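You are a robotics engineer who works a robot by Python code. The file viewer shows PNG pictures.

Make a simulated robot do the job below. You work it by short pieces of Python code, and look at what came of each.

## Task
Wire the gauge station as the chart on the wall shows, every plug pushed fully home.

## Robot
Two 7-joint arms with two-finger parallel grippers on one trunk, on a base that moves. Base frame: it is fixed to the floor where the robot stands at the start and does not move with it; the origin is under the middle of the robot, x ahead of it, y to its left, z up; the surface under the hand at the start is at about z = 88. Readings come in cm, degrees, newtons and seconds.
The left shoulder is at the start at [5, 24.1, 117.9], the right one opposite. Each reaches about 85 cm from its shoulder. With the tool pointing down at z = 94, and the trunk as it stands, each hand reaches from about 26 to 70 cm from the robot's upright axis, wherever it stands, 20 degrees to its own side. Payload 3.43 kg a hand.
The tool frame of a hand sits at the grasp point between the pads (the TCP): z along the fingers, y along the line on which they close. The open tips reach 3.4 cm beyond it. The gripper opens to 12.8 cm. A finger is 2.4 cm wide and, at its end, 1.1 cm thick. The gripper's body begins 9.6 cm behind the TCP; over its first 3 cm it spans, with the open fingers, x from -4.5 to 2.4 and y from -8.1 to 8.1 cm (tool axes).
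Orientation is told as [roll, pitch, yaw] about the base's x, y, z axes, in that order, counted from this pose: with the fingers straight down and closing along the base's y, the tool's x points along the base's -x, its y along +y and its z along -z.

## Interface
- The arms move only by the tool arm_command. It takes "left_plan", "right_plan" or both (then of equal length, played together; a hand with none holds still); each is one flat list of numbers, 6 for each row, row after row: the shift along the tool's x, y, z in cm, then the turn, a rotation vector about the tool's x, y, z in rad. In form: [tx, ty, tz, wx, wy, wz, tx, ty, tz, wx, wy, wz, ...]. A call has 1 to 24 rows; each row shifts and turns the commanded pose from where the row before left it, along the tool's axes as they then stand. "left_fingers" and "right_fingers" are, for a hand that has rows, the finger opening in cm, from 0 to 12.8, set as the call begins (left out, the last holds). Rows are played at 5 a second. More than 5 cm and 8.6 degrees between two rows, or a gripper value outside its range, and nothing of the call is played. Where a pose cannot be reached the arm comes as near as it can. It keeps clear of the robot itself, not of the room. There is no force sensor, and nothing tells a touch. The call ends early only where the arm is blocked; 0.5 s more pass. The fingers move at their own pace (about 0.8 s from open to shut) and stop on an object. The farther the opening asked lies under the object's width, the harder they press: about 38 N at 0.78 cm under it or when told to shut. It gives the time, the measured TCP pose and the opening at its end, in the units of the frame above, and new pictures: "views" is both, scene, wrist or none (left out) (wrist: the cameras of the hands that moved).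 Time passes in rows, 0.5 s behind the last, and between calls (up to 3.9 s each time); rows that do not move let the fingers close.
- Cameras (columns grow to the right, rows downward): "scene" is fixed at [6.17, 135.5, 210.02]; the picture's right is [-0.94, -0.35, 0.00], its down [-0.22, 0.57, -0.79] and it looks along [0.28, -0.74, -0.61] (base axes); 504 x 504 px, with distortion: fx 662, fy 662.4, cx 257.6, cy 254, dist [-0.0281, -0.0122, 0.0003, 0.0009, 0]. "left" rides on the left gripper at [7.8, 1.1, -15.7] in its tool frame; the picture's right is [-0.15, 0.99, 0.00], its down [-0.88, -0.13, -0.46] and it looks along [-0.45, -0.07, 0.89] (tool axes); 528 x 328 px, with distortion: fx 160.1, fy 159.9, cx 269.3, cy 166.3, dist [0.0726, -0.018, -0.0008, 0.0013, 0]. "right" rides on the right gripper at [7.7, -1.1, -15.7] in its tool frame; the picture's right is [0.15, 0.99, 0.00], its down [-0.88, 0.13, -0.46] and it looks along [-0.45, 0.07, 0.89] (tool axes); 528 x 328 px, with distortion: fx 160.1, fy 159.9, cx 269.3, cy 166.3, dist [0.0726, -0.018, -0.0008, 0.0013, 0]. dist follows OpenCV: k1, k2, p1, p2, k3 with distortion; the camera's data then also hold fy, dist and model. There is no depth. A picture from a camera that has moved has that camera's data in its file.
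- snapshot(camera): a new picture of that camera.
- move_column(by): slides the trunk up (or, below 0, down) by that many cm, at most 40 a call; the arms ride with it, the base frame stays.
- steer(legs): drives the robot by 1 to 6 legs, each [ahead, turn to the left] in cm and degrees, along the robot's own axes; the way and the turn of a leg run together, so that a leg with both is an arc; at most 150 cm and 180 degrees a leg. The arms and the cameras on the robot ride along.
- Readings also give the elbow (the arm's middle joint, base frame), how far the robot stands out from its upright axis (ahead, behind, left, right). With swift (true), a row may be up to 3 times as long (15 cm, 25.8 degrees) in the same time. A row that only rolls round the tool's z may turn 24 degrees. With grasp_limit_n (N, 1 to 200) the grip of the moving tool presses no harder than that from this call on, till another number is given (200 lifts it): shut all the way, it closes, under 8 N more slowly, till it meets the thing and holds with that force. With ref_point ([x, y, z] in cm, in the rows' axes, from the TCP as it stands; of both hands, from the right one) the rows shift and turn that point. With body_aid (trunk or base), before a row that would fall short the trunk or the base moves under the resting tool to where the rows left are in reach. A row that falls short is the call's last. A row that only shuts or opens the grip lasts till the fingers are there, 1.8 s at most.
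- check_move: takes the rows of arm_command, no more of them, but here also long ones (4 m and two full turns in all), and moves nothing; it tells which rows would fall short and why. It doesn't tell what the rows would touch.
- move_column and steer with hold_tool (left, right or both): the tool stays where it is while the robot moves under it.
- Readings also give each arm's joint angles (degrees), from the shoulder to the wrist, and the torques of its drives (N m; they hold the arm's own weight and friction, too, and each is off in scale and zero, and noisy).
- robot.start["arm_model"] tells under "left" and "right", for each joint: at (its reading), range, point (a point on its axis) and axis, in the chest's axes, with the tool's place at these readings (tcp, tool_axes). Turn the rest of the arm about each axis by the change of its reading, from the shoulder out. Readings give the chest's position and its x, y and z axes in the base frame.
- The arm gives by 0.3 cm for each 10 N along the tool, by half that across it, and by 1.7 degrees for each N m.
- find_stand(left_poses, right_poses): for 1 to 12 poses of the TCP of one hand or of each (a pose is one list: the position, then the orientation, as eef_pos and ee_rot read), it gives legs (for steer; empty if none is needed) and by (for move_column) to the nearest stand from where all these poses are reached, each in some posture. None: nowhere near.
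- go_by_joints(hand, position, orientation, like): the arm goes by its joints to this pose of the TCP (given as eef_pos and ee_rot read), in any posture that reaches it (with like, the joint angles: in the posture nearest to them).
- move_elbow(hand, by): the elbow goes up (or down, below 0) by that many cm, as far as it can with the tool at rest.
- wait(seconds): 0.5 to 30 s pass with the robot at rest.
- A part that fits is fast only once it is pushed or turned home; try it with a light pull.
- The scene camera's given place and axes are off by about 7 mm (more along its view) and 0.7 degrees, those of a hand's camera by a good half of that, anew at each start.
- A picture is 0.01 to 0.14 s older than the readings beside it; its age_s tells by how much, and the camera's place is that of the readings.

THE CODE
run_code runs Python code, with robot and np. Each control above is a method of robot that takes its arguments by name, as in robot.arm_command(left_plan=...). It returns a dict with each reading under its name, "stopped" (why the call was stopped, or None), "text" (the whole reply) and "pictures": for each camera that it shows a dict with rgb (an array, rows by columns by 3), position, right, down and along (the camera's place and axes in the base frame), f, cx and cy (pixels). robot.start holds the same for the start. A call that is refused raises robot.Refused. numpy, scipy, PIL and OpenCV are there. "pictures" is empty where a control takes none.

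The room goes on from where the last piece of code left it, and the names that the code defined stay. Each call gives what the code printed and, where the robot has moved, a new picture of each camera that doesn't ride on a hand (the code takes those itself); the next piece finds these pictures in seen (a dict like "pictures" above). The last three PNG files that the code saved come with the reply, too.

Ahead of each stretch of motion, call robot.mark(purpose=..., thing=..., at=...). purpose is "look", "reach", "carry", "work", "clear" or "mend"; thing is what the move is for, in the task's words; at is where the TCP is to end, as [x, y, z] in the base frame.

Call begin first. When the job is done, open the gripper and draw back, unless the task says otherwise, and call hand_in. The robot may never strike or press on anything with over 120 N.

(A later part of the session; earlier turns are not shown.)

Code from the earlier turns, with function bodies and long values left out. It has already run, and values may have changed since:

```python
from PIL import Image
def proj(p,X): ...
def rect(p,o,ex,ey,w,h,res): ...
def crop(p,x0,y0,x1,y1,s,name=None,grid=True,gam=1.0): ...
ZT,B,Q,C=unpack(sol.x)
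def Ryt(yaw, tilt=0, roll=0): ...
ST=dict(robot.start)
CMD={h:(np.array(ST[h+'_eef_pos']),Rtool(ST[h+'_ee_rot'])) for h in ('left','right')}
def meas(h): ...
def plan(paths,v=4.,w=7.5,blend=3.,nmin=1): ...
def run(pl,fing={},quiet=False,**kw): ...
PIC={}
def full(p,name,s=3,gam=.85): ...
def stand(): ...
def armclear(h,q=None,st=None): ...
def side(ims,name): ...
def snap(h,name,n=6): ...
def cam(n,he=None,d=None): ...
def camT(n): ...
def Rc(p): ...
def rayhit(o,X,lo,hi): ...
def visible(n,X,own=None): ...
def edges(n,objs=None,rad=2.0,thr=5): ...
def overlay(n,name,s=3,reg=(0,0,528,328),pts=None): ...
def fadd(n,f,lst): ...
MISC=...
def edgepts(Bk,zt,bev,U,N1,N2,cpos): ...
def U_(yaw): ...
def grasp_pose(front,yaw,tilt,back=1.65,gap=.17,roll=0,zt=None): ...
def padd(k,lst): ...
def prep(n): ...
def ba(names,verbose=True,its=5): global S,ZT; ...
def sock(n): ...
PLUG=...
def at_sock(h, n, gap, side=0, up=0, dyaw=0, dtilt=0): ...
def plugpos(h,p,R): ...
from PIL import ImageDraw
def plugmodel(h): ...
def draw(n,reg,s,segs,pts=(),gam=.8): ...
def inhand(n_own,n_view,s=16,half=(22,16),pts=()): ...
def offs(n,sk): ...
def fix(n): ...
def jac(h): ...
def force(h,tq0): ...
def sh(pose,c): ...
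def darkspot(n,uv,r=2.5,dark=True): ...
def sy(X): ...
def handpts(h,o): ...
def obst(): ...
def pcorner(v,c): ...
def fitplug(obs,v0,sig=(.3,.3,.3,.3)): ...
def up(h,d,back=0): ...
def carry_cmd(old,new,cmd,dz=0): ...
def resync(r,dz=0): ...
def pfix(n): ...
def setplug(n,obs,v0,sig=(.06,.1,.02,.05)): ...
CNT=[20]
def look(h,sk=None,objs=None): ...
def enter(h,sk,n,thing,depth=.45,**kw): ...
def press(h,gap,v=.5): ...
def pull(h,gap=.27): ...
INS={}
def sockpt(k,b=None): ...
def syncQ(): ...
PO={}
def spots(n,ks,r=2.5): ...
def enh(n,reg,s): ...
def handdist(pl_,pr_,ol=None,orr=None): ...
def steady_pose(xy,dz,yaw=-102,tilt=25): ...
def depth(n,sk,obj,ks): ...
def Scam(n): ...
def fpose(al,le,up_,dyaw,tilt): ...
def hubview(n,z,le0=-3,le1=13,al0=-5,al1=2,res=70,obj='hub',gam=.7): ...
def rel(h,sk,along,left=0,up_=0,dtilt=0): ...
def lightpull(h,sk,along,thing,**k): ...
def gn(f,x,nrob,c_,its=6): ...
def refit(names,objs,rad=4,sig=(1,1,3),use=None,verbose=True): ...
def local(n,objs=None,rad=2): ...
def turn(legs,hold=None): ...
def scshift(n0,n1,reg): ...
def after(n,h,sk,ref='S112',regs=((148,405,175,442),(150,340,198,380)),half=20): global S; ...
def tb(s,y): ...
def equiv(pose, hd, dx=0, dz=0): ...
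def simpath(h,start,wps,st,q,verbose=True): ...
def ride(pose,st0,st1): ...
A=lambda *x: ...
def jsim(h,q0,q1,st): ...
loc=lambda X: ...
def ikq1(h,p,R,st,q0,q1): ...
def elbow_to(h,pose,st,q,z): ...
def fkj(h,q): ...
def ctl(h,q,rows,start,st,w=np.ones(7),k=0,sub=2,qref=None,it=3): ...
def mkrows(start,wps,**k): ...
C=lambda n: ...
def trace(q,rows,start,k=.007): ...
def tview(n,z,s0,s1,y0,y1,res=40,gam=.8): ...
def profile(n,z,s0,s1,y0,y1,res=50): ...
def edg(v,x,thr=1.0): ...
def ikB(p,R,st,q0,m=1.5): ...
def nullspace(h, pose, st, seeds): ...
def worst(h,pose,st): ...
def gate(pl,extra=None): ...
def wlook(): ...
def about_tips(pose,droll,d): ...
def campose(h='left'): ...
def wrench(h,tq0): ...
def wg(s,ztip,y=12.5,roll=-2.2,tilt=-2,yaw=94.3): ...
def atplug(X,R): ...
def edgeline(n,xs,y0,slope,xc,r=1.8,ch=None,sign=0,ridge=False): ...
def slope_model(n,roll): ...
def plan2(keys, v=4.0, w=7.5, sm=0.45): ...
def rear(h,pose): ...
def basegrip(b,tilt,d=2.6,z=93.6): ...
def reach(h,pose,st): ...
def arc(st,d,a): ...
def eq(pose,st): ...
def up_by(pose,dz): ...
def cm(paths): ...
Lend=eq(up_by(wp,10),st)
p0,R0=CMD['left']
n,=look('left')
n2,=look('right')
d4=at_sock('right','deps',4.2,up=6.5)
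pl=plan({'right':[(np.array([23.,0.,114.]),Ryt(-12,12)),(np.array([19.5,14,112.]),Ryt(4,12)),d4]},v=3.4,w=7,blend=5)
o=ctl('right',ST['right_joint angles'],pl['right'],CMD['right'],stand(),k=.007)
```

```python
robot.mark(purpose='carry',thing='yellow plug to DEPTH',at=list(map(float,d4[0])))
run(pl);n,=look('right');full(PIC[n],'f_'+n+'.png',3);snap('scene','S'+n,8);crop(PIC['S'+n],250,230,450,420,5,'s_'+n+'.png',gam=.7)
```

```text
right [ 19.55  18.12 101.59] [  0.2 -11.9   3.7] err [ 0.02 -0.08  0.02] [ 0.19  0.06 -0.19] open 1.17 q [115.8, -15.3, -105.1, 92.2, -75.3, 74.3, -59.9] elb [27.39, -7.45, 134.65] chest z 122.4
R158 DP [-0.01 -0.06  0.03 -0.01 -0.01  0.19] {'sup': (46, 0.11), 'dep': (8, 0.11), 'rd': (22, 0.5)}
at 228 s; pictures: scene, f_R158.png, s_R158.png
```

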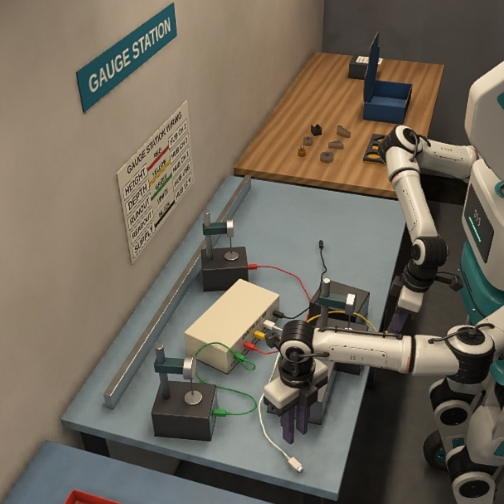

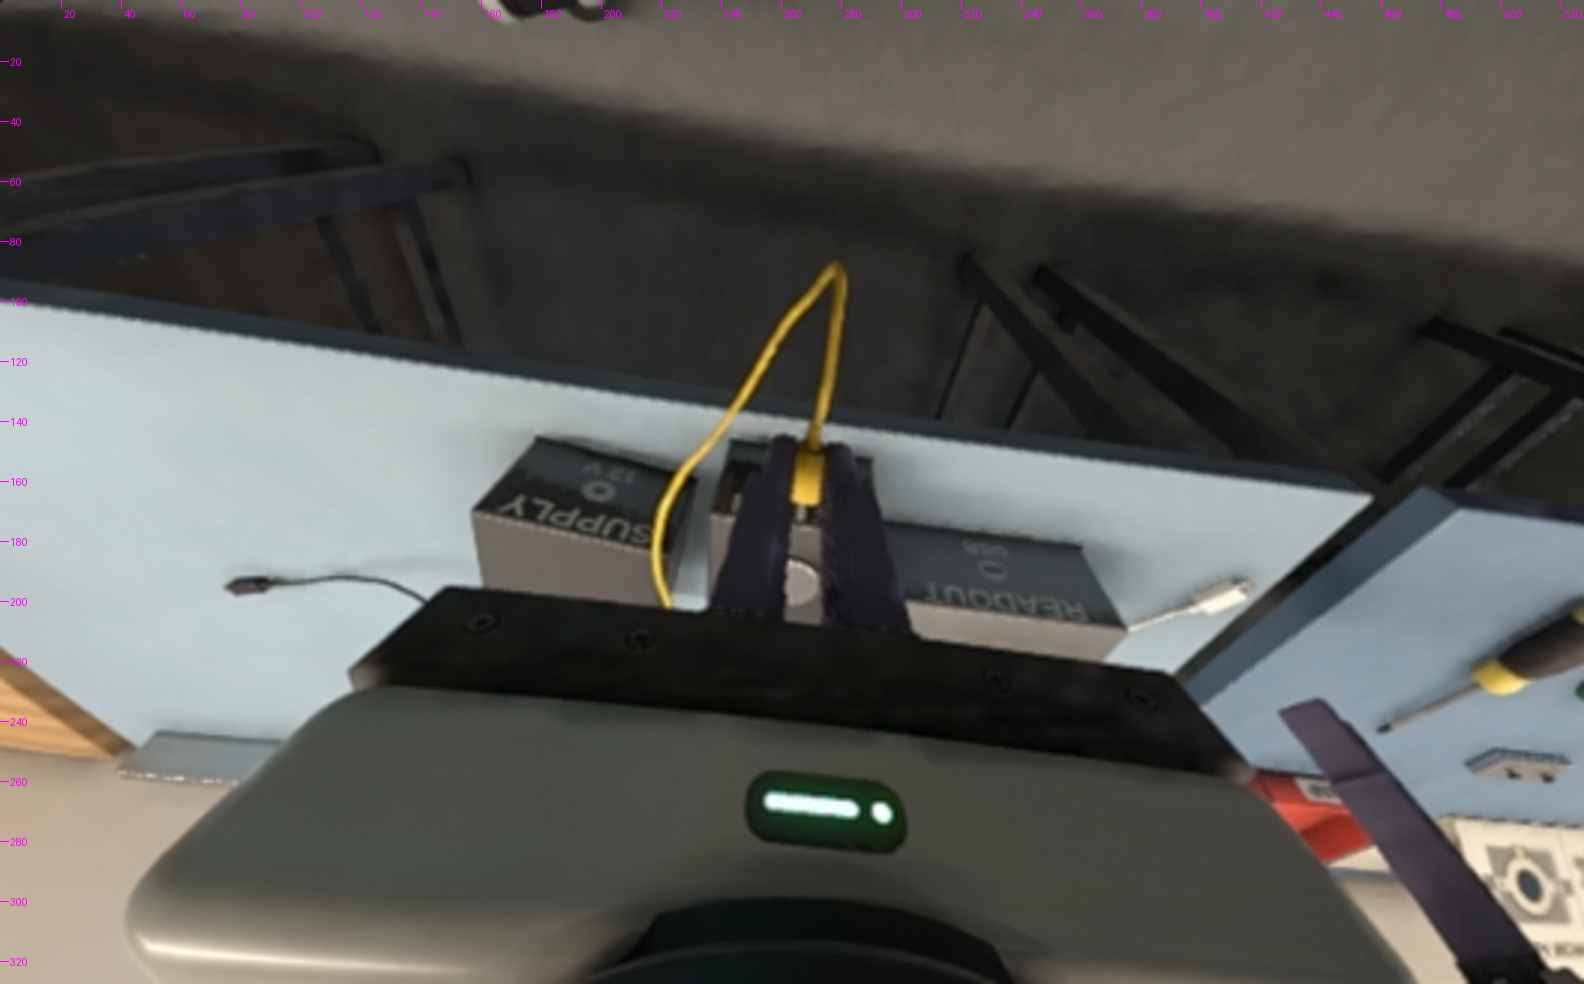

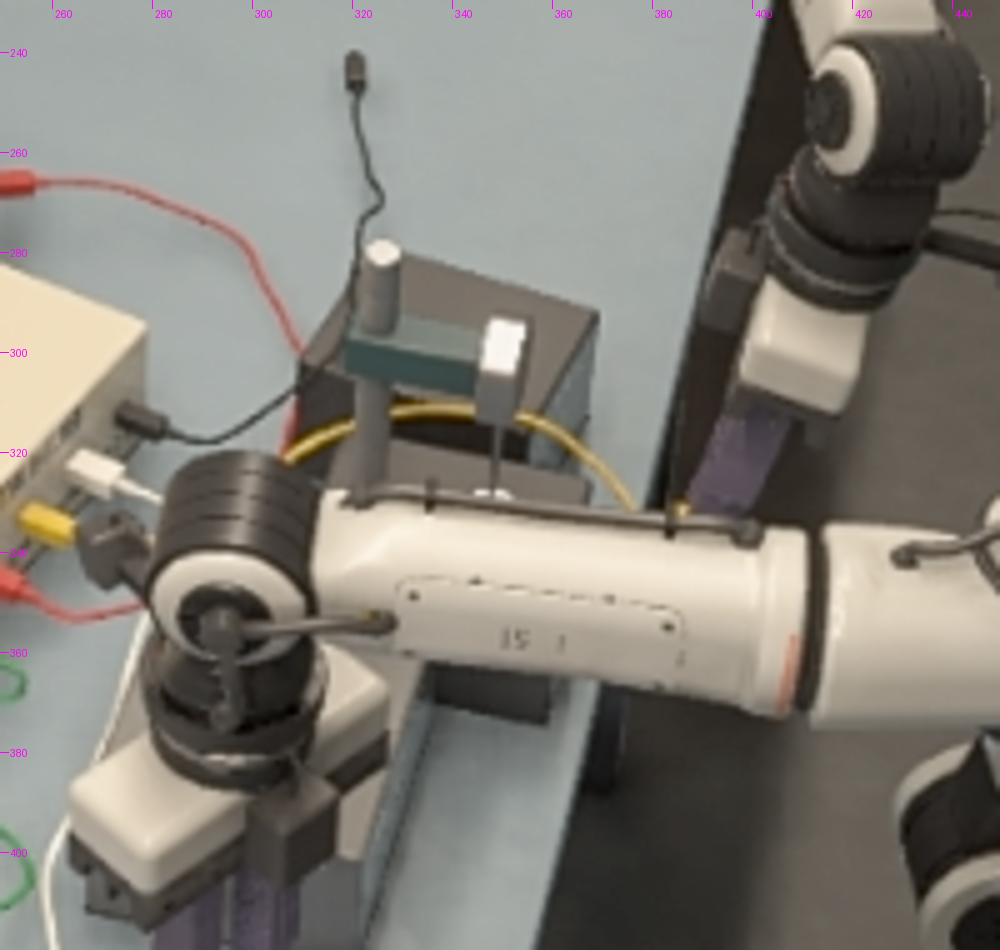

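```python
refit(['R158','R157','L156','L154'],['sup','dep','rd'],2)
def faceview(n,o,hw=6,res=60,gam=.8,z0=87.5,z1=96.5,mark=True):
    b=B[o];org=np.array([b[0],b[1],z1])+hw*U_(b[2]+90)
    a=rect(cam(n),org,-U_(b[2]+90),np.array([0,0,-1.]),2*hw,z1-z0,res);a=a.astype(float);lo,hi=np.percentile(a,2),np.percentile(a,85)
    im=Image.fromarray((255*np.clip((a-lo)/(hi-lo)*.8,0,1)**gam).astype(np.uint8));d=ImageDraw.Draw(im)
    x,y=hw*res,(z1-91.95)*res
    if mark:
        for s in (-1,1): d.line([x+s*res*1.2,y,x+s*res*1.6,y],fill=(0,255,255));d.line([x,y+s*res*1.2,x,y+s*res*1.6],fill=(0,255,255))
        d.rectangle([x-b[4]/2*res,(z1-88-b[5])*res,x+b[4]/2*res,(z1-88)*res],outline=(255,0,0))
    return im
side([faceview('R158','rd',8.5,45),faceview('R158','sup',6.5,45)],'fv158.png')
overlay('R158','ov158.png',6,(150,130,400,220))
```

```text
sup [30.02  6.54 -5.71] moved [ 0.07  0.12 -0.  ]
dep [26.48 18.73  3.85] moved [ 0.21  0.07 -0.08]
rd [30.9  33.43  4.2 ] moved [ 0.12 -0.    0.19]
R158 DP [ 0.1   0.03  0.01  0.01 -0.01  0.14] {'sup': (46, 0.09), 'dep': (8, 0.13), 'rd': (21, 0.43)}
R157 DP [0.07 0.13 0.02 0.01 0.   0.02] {'sup': (27, 0.16), 'hub': (87, 0.24), 'hei': (74, 0.34)}
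L156 DP [ 0.22 -0.18  0.02 -0.01 -0.   -0.07] {'dep': (4, 0.16), 'rd': (50, 0.31), 'run': (5, 0.06), 'disp': (6, 0.14)}
L154 DP [ 0.08 -0.17  0.01 -0.08 -0.02 -0.23] {'rd': (63, 0.21), 'run': (24, 0.08), 'disp': (5, 0.5)}
at 228 s; pictures: fv158.png, ov158.png
```

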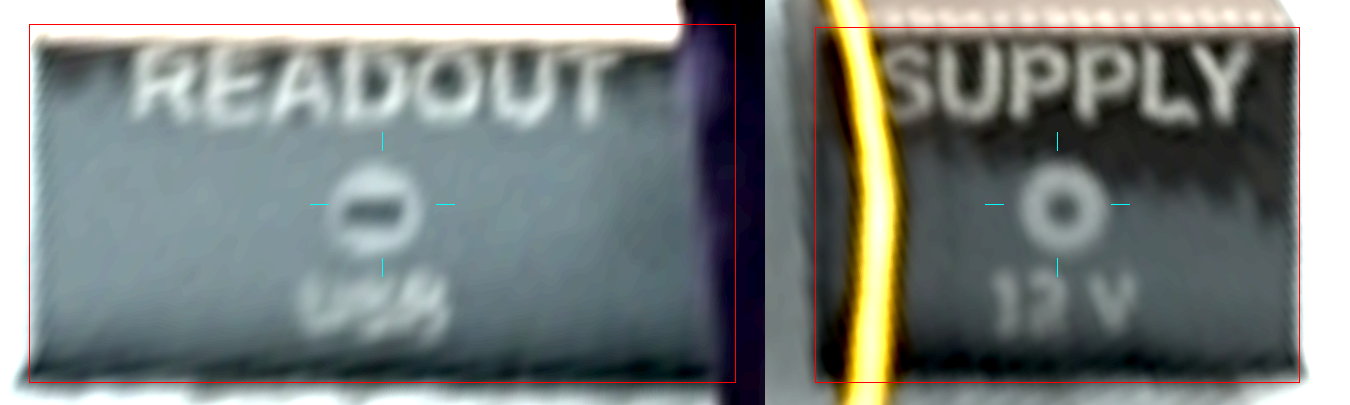

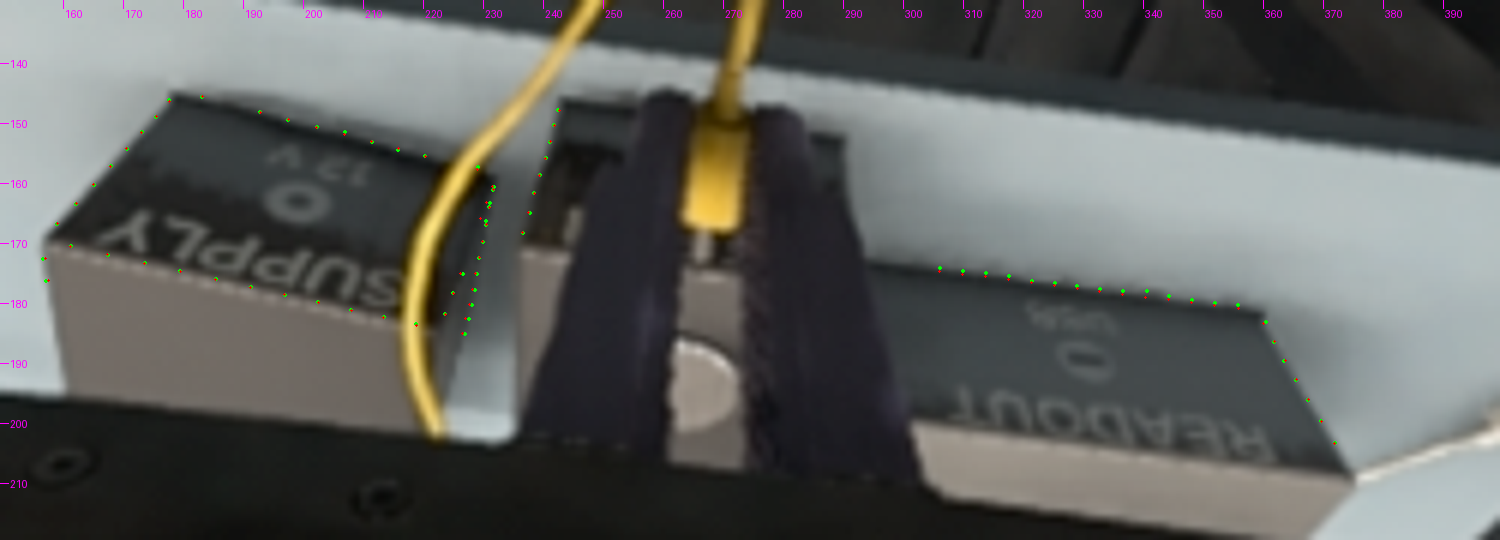

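```python
c_=fix('R158');print(c_)
t=sh(at_sock('right','deps',2.5,up=.05),c_)
pl=plan({'right':[sh(at_sock('right','deps',3.6,up=1.),c_),t]},v=2.2,blend=1.5,nmin=4)
if gate(pl):
    robot.mark(purpose='carry',thing='yellow plug to DEPTH',at=list(map(float,t[0])))
    run(pl);n,s_,t_=look('right','deps');full(PIC[n],'f_'+n+'.png',2)
    after(n,'right','deps','S'+'R158',regs=())
```

```text
[-0.16 -0.07 -0.11]
4 rows: every row is in reach
right {}
right [21.42 18.18 95.16] [  0.2 -11.8   3.7] err [ 0.14 -0.14  0.15] [ 0.19  0.16 -0.11] open 1.17 q [106.6, -15.5, -110.6, 90.9, -84.0, 71.2, -58.8] elb [28.99, -6.72, 130.03] chest z 122.36
R159 DP [ 0.13  0.02  0.01  0.01 -0.01 -0.01] {'sup': (19, 0.05), 'dep': (7, 0.1), 'rd': (15, 0.38)}
R159 deps shoulder (along,left,up) [-2.48 -0.13  0.09] tip [-1.08 -0.13  0.08] est-cmd [ 0.18 -0.07  0.14]
at 229 s; pictures: scene, f_R159.png, c_R159.png, d_R159.png
```

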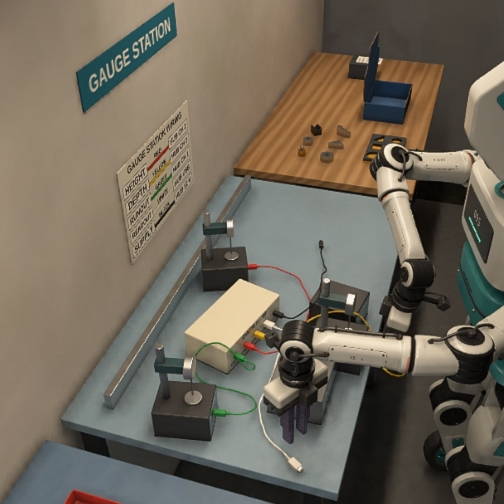

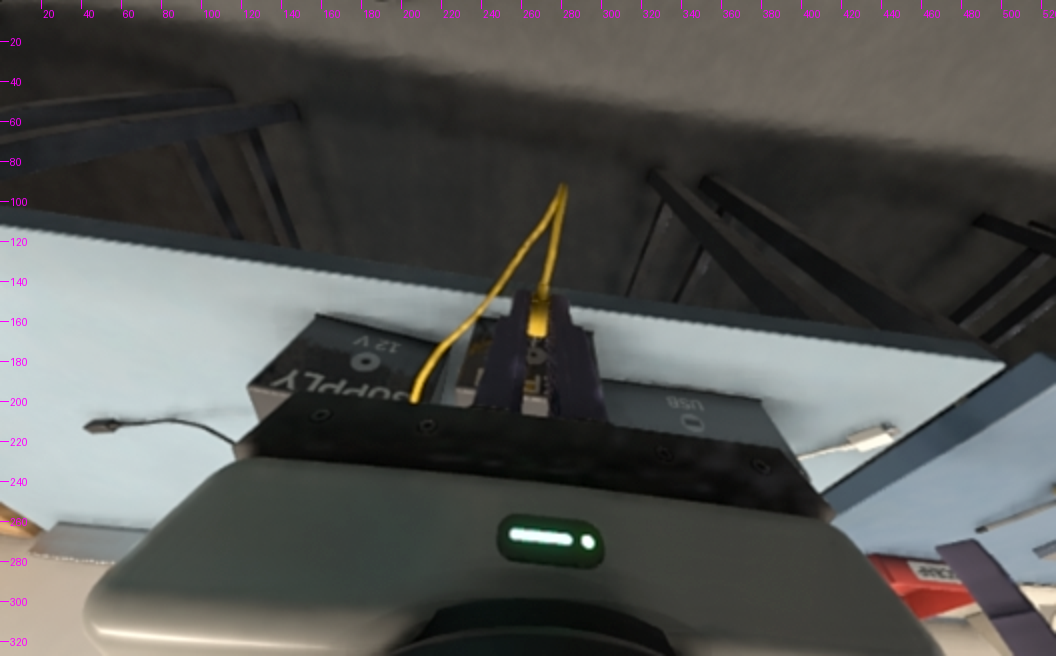

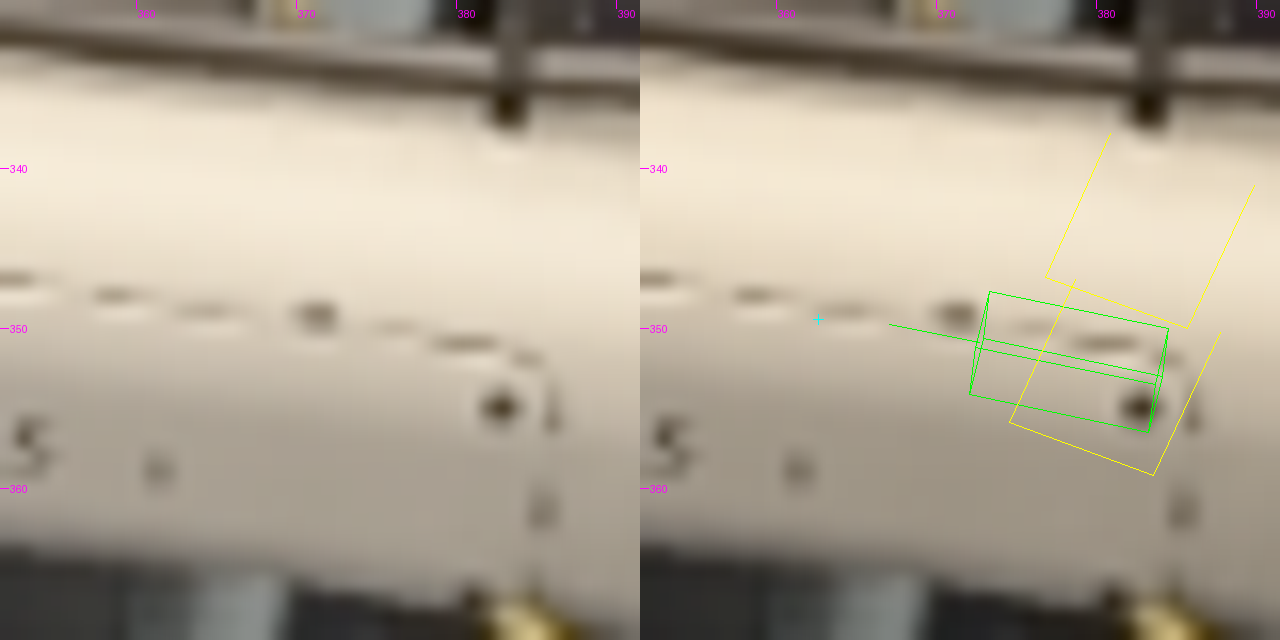

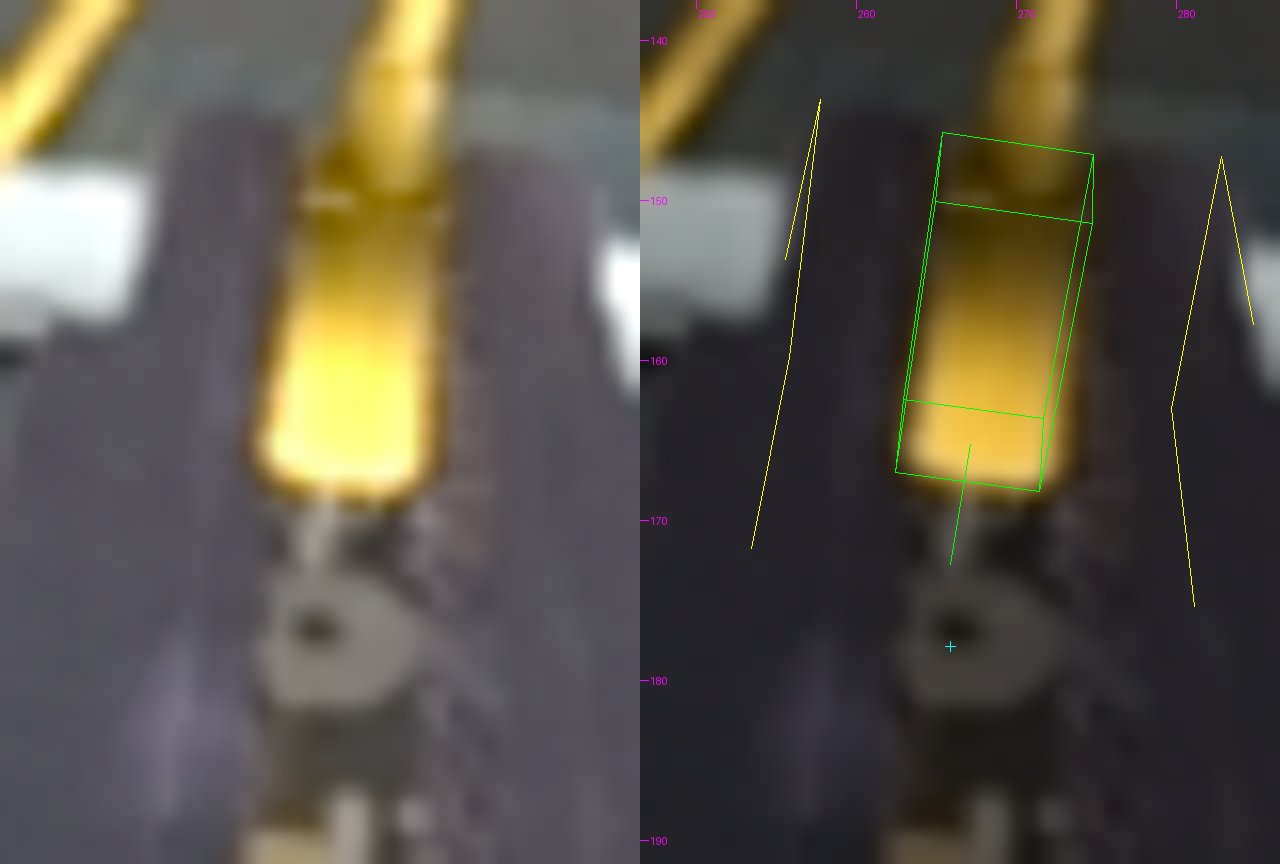

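```python
spots('R159',['deps'],1.8);spots('R159',['sups'],2.5);spots('R158',['sups'],2.2)
print(PO['R159'],PO['R158'])
refit(['R158','R159'],['sup','dep','rd'],2)
offs('R159','deps')
for n in ('R158','R159'):
    for k,uv in PO[n].items(): print(n,k,uv-proj(cam(n),Q[k])[0])
overlay('R159','ov159.png',6,(110,140,400,230))
side([faceview('R159','dep',6.5,45),faceview('R159','sup',6.5,45)],'fv159.png')
print(MISC)
```

```text
deps [265.9  177.91] [ 0.39 -1.05]
sups [183.06 180.9 ] [-0.63 -0.51]
sups [199.78 163.52] [-0.46 -0.47]
{'deps': array([266.29, 176.87]), 'sups': array([182.43, 180.39])} {'sups': array([199.31, 163.06])}
sup [29.81  6.44 -4.21] moved [-0.14  0.02  1.5 ]
dep [26.15 18.73  4.12] moved [-0.12  0.07  0.19]
rd [30.65 33.21  4.09] moved [-0.13 -0.22  0.09]
R158 DP [-0.01  0.   -0.01  0.   -0.    0.08] {'sup': (43, 0.17), 'dep': (8, 0.1), 'rd': (21, 0.1)}
R159 DP [ 0.02  0.    0.01  0.   -0.01 -0.08] {'sup': (19, 0.28), 'dep': (7, 0.16), 'rd': (17, 0.37)}
R159 deps shoulder (along,left,up) [-2.26 -0.15  0.08] tip [-0.86 -0.16  0.08] est-cmd [ 0.07 -0.08  0.14]
R158 sups [-0.06 -0.12]
R159 deps [-0. -0.]
R159 sups [-0.02 -0.03]
{'zt': array([87.95]), 'bev': array([-0.]), 'fing': array([1.13, 3.26]), 'scr': array([  2.4 , -10.6 ,   2.84,   5.17]), 'sc': array([-0.42, -0.09, -0.32, -0.26,  1.13, -0.19]), 'pitch': array([4.6])}
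at 229 s; pictures: ov159.png, fv159.png
```

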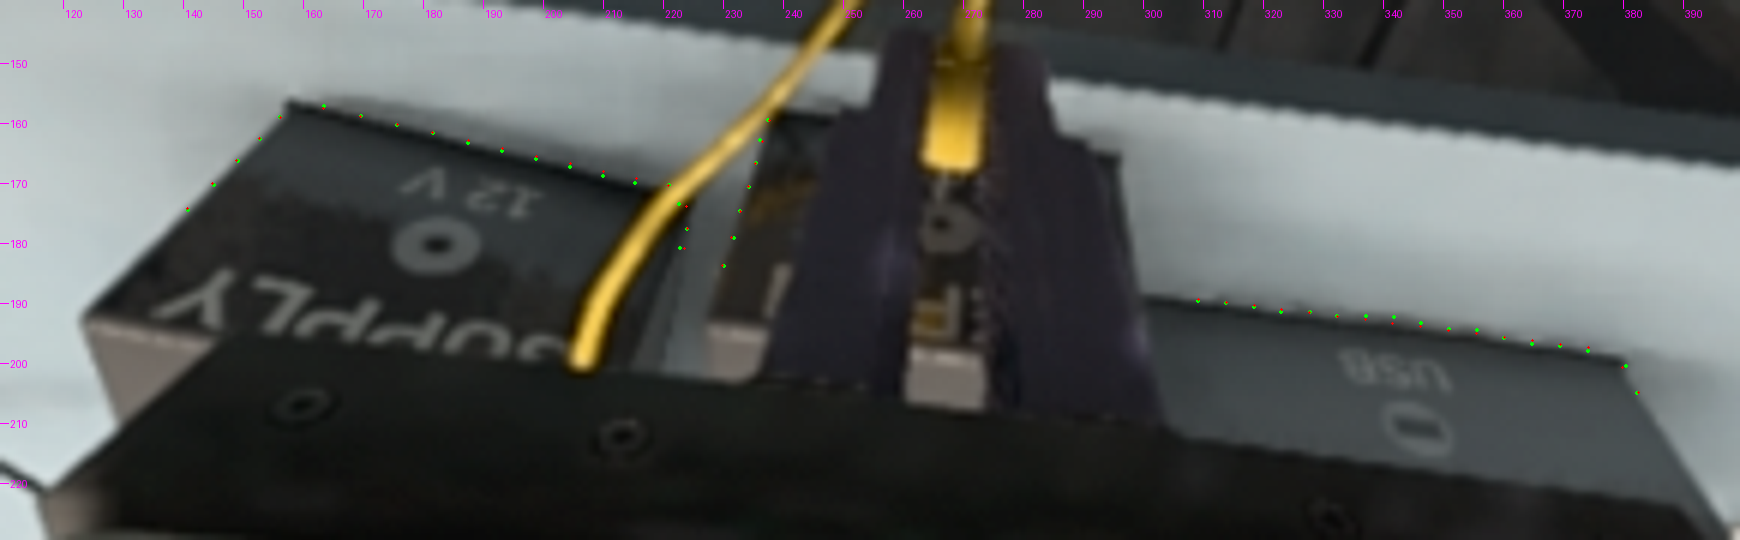

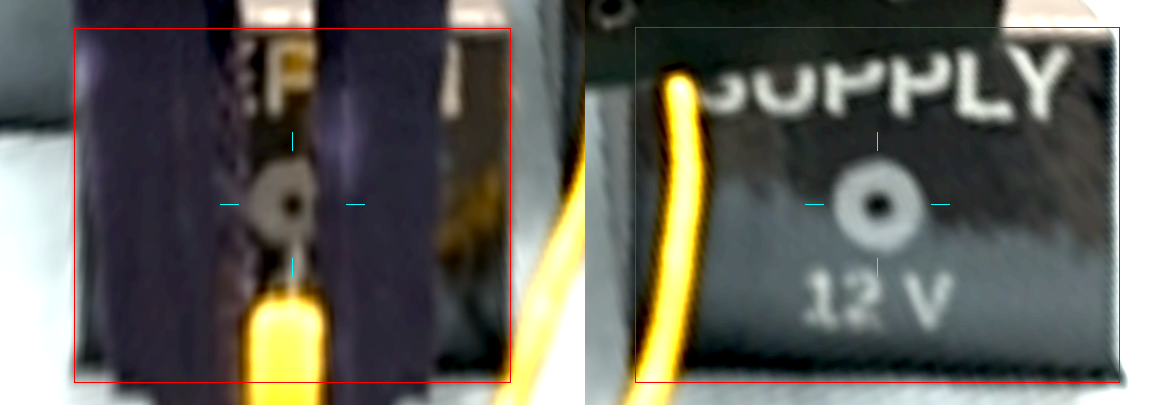

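```python
B['sup'][2]=-5.5;syncQ()
n,F,t_=enter('right','deps','R159','yellow plug into DEPTH',.45,up=.13)
uv=proj(cam(n),Q['deps'])[0].astype(int)
side([enh(n,(uv[0]-20,uv[1]-30,uv[0]+20,uv[1]+24),16),inhand(n,n,16,(20,27),[sock('deps')[0]])],'d_'+n+'.png')
```

```text
right [22.52 18.58 95.16] [  0.2 -11.6   4.2] err [-0.06  0.03  0.1 ] [0.17 0.36 0.12] open 1.17 q [106.1, -14.7, -110.8, 89.5, -83.9, 71.1, -61.5] elb [29.64, -7.36, 130.11] chest z 122.35
force [ 2.74 -0.2   0.87] 2.721592975275797
R160 DP [-0.12 -0.05  0.    0.   -0.   -0.24] {'sup': (23, 0.12), 'dep': (9, 0.12), 'rd': (17, 0.26)}
R160 deps shoulder (along,left,up) [-1.21  0.01  0.04] tip [0.19 0.01 0.03] est-cmd [-0.19 -0.07  0.05]
at 231 s; pictures: scene, d_R160.png
```

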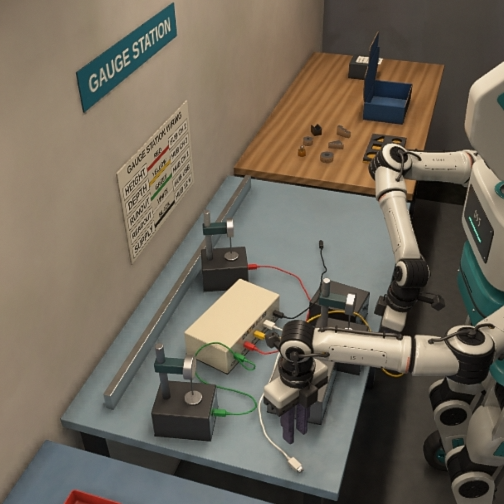

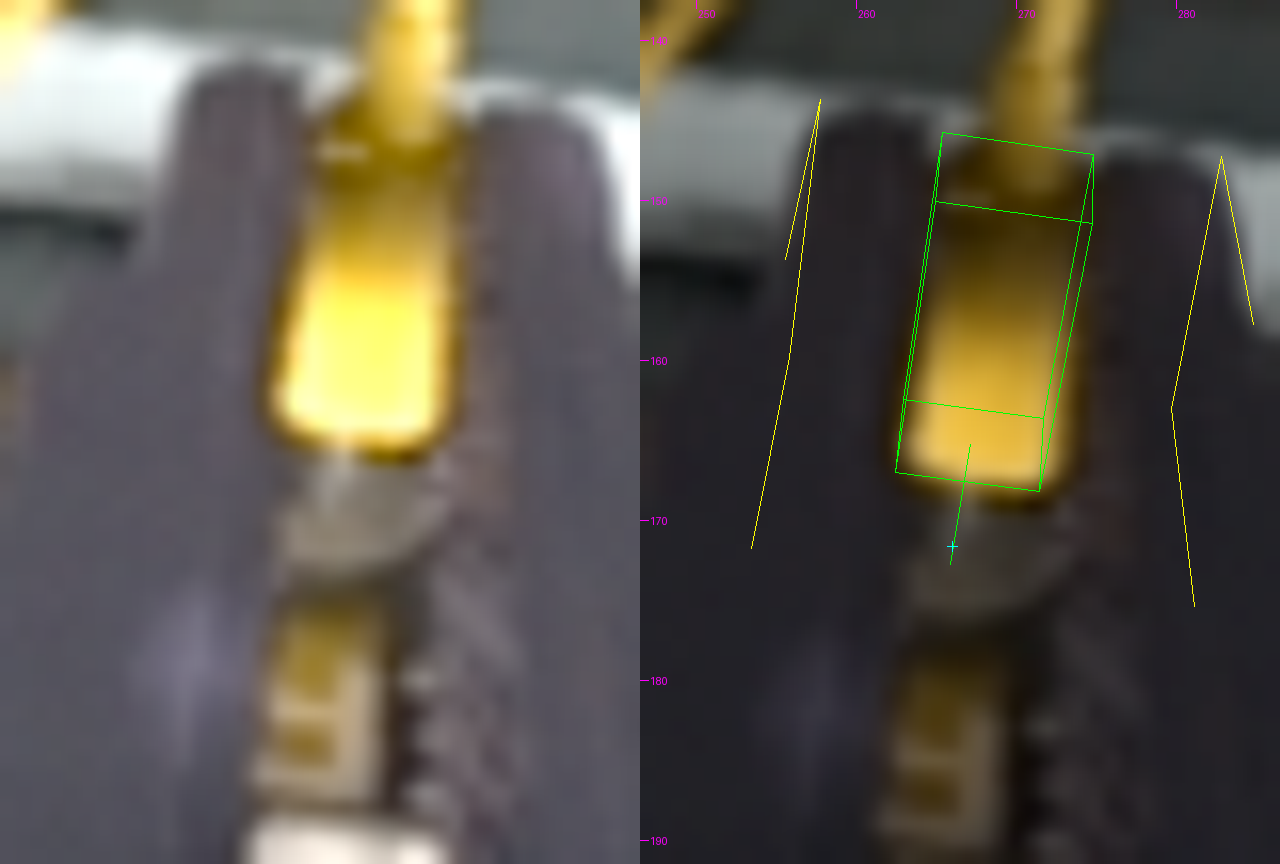

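```python
sk,c_,kw,thing=INS['right'];INS['right']=(sk,c_,dict(up=.08,dtilt=.3),thing)
n,F,s_=press('right',.42)
print(meas('right')[0]-PIC['R160']['tcp'][0])
uv=proj(cam(n),Q['deps'])[0].astype(int)
side([enh(n,(uv[0]-20,uv[1]-30,uv[0]+20,uv[1]+24),16),inhand(n,n,16,(20,27),[sock('deps')[0]])],'d_'+n+'.png')
```

```text
right [22.95 18.44 94.98] [ -0.2 -11.6   4.2] err [-0.14 -0.14 -0.01] [-0.24  0.63  0.04] open 1.17 q [105.8, -14.7, -111.1, 88.8, -83.8, 71.3, -62.3] elb [29.64, -6.93, 129.58] chest z 122.35
force [4.19 1.87 3.76] 4.310995613811448
R161 DP [-0.13 -0.03  0.01 -0.01  0.   -0.15] {'sup': (24, 0.19), 'dep': (9, 0.21), 'rd': (17, 0.29)}
R161 deps shoulder (along,left,up) [-0.83 -0.03 -0.12] tip [ 0.57 -0.03 -0.13] est-cmd [-0.34 -0.11 -0.06]
[ 0.43 -0.14 -0.18]
at 232 s; pictures: scene, d_R161.png
```

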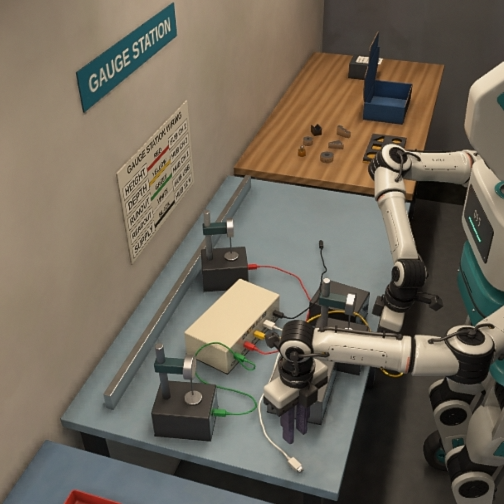

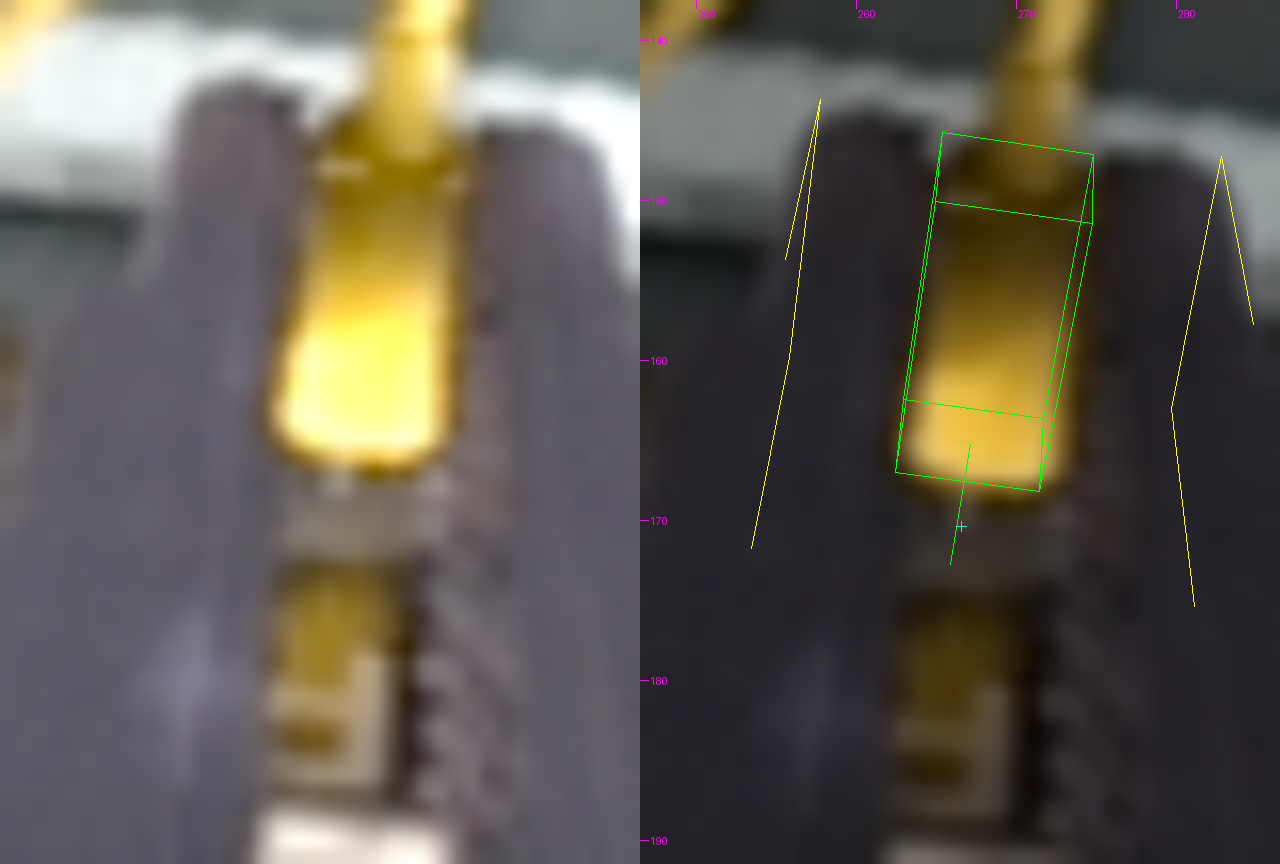

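```python
snap('scene','S161',10)
sk,c_,kw,thing=INS['right'];INS['right']=(sk,c_,dict(up=-.05,dtilt=1.),thing)
n,F,s_=press('right',-.85)
print(meas('right')[0]-PIC['R161']['tcp'][0]);snap('scene','S'+n,10)
print(scshift('S161','S'+n,(319,276,357,306)))
uv=proj(cam(n),Q['deps'])[0].astype(int)
side([enh(n,(uv[0]-20,uv[1]-30,uv[0]+20,uv[1]+24),16),inhand(n,n,16,(20,27),[sock('deps')[0]])],'d_'+n+'.png')
```

```text
right [23.8  18.55 94.9 ] [ -0.2 -12.2   4.4] err [-0.52 -0.12  0.07] [-0.25  0.73  0.24] open 1.17 q [105.7, -14.4, -111.6, 88.0, -84.2, 71.2, -63.4] elb [29.54, -7.32, 129.8] chest z 122.31
force [ 9.31  3.59 -0.54] 9.547037075689252
R162 DP [-0.18 -0.07  0.05 -0.02 -0.01 -0.17] {'sup': (31, 0.24), 'dep': (16, 0.21), 'rd': (18, 0.23)}
R162 deps shoulder (along,left,up) [ 0.03 -0.04 -0.11] tip [ 1.43 -0.03 -0.1 ] est-cmd [-0.75 -0.11  0.08]
[ 0.85  0.11 -0.08]
(array([-0.03, -0.03]), 1.0)
at 233 s; pictures: scene, d_R162.png
```

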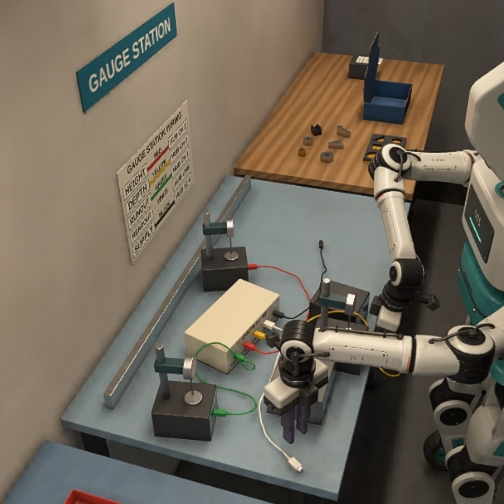

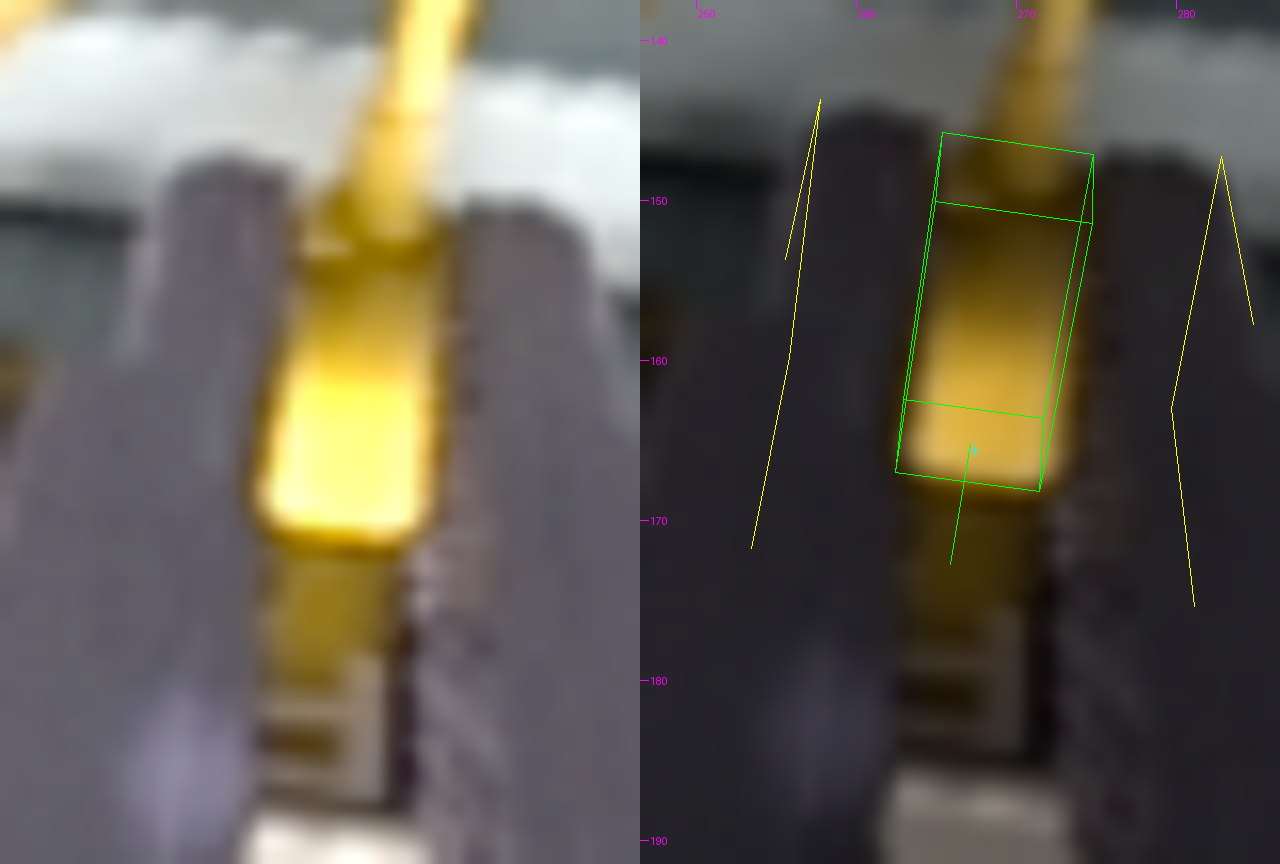

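```python
n,F,s_=press('right',-1.13)
def fpt(n): p,R=PIC[n]['tcp'];return p+R@PLUG[PIC[n]['hand']]['F']
print('advance',fpt(n)-fpt('R162'));snap('scene','S'+n,10)
print(scshift('S161','S'+n,(319,276,357,306)),scshift('R162',n,(228,180,238,200)),scshift('R162',n,(262,176,270,196)))
uv=proj(cam(n),Q['deps'])[0].astype(int)
side([enh('R162',(246,140,286,194),16),enh(n,(246,140,286,194),16)],'d_'+n+'.png')
```

```text
right [23.82 18.56 94.92] [ -0.3 -11.9   4.4] err [-0.78 -0.13  0.09] [-0.37  1.02  0.22] open 1.17 q [105.5, -14.3, -111.5, 87.6, -83.9, 71.3, -63.9] elb [29.61, -7.1, 129.49] chest z 122.38
force [12.71  6.04 -2.81] 13.109514704692016
R163 DP [-0.15 -0.06  0.01 -0.   -0.   -0.1 ] {'sup': (30, 0.12), 'dep': (16, 0.24), 'rd': (18, 0.29)}
R163 deps shoulder (along,left,up) [ 0.05 -0.02 -0.06] tip [ 1.45 -0.02 -0.06] est-cmd [-1.01 -0.1   0.13]
advance [0.   0.   0.01]
(array([-0.03, -0.03]), 1.0) (array([ 0.04, -0.36]), 0.986) (array([ 0.16, -0.34]), 0.988)
at 234 s; pictures: scene, d_R163.png
```

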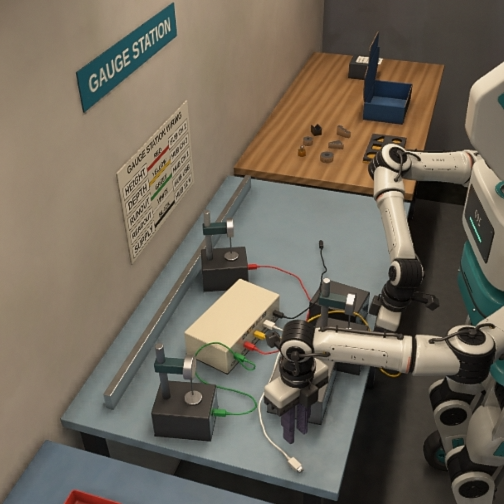

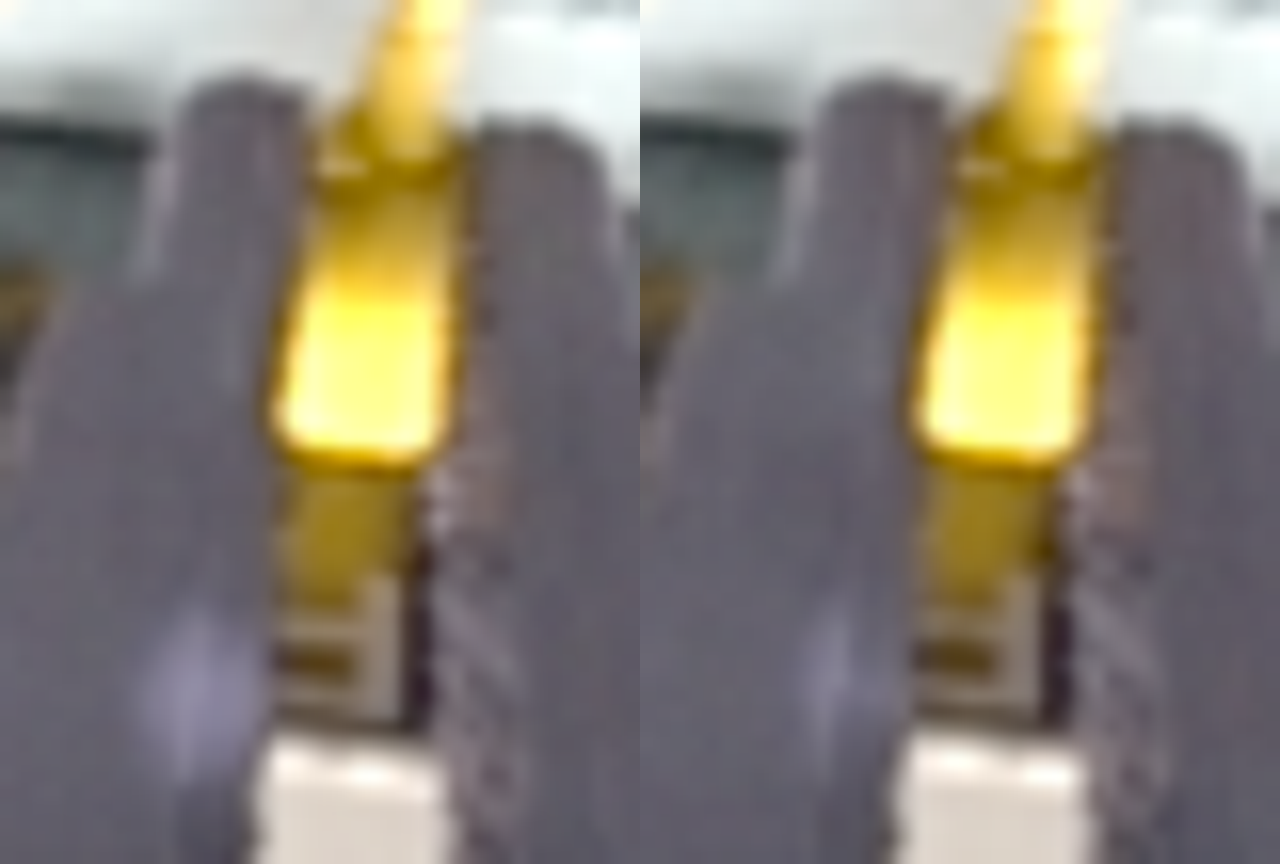

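```python
n=lightpull('right','deps',-1.17,'yellow plug in DEPTH',up_=.05,dtilt=-1.)
local(n);offs(n,'deps');print('moved',fpt(n)-fpt('R163'))
side([enh('R163',(246,140,286,194),16),enh(n,(246,140,286,194),16)],'d_'+n+'.png');full(PIC[n],'f_'+n+'.png',2)
```

```text
right [23.8  18.57 94.91] [ -0.1 -12.2   4.1] err [ 0.32 -0.04 -0.02] [-0.08 -0.26 -0.04] open 1.17 q [105.7, -14.5, -111.4, 88.1, -84.2, 71.5, -62.9] elb [29.75, -7.13, 129.49] chest z 122.37
force [-3.15  0.37  3.31] -3.119999709045093
R164 DP [-0.19 -0.06  0.02 -0.02 -0.   -0.14] {'sup': (31, 0.17), 'dep': (16, 0.26), 'rd': (19, 0.37)}
R164 deps shoulder (along,left,up) [ 0.06 -0.03 -0.06] tip [ 1.45 -0.04 -0.05] est-cmd [ 0.17 -0.11  0.08]
moved [-0.    0.01  0.  ]
at 234 s; pictures: scene, d_R164.png, f_R164.png
```

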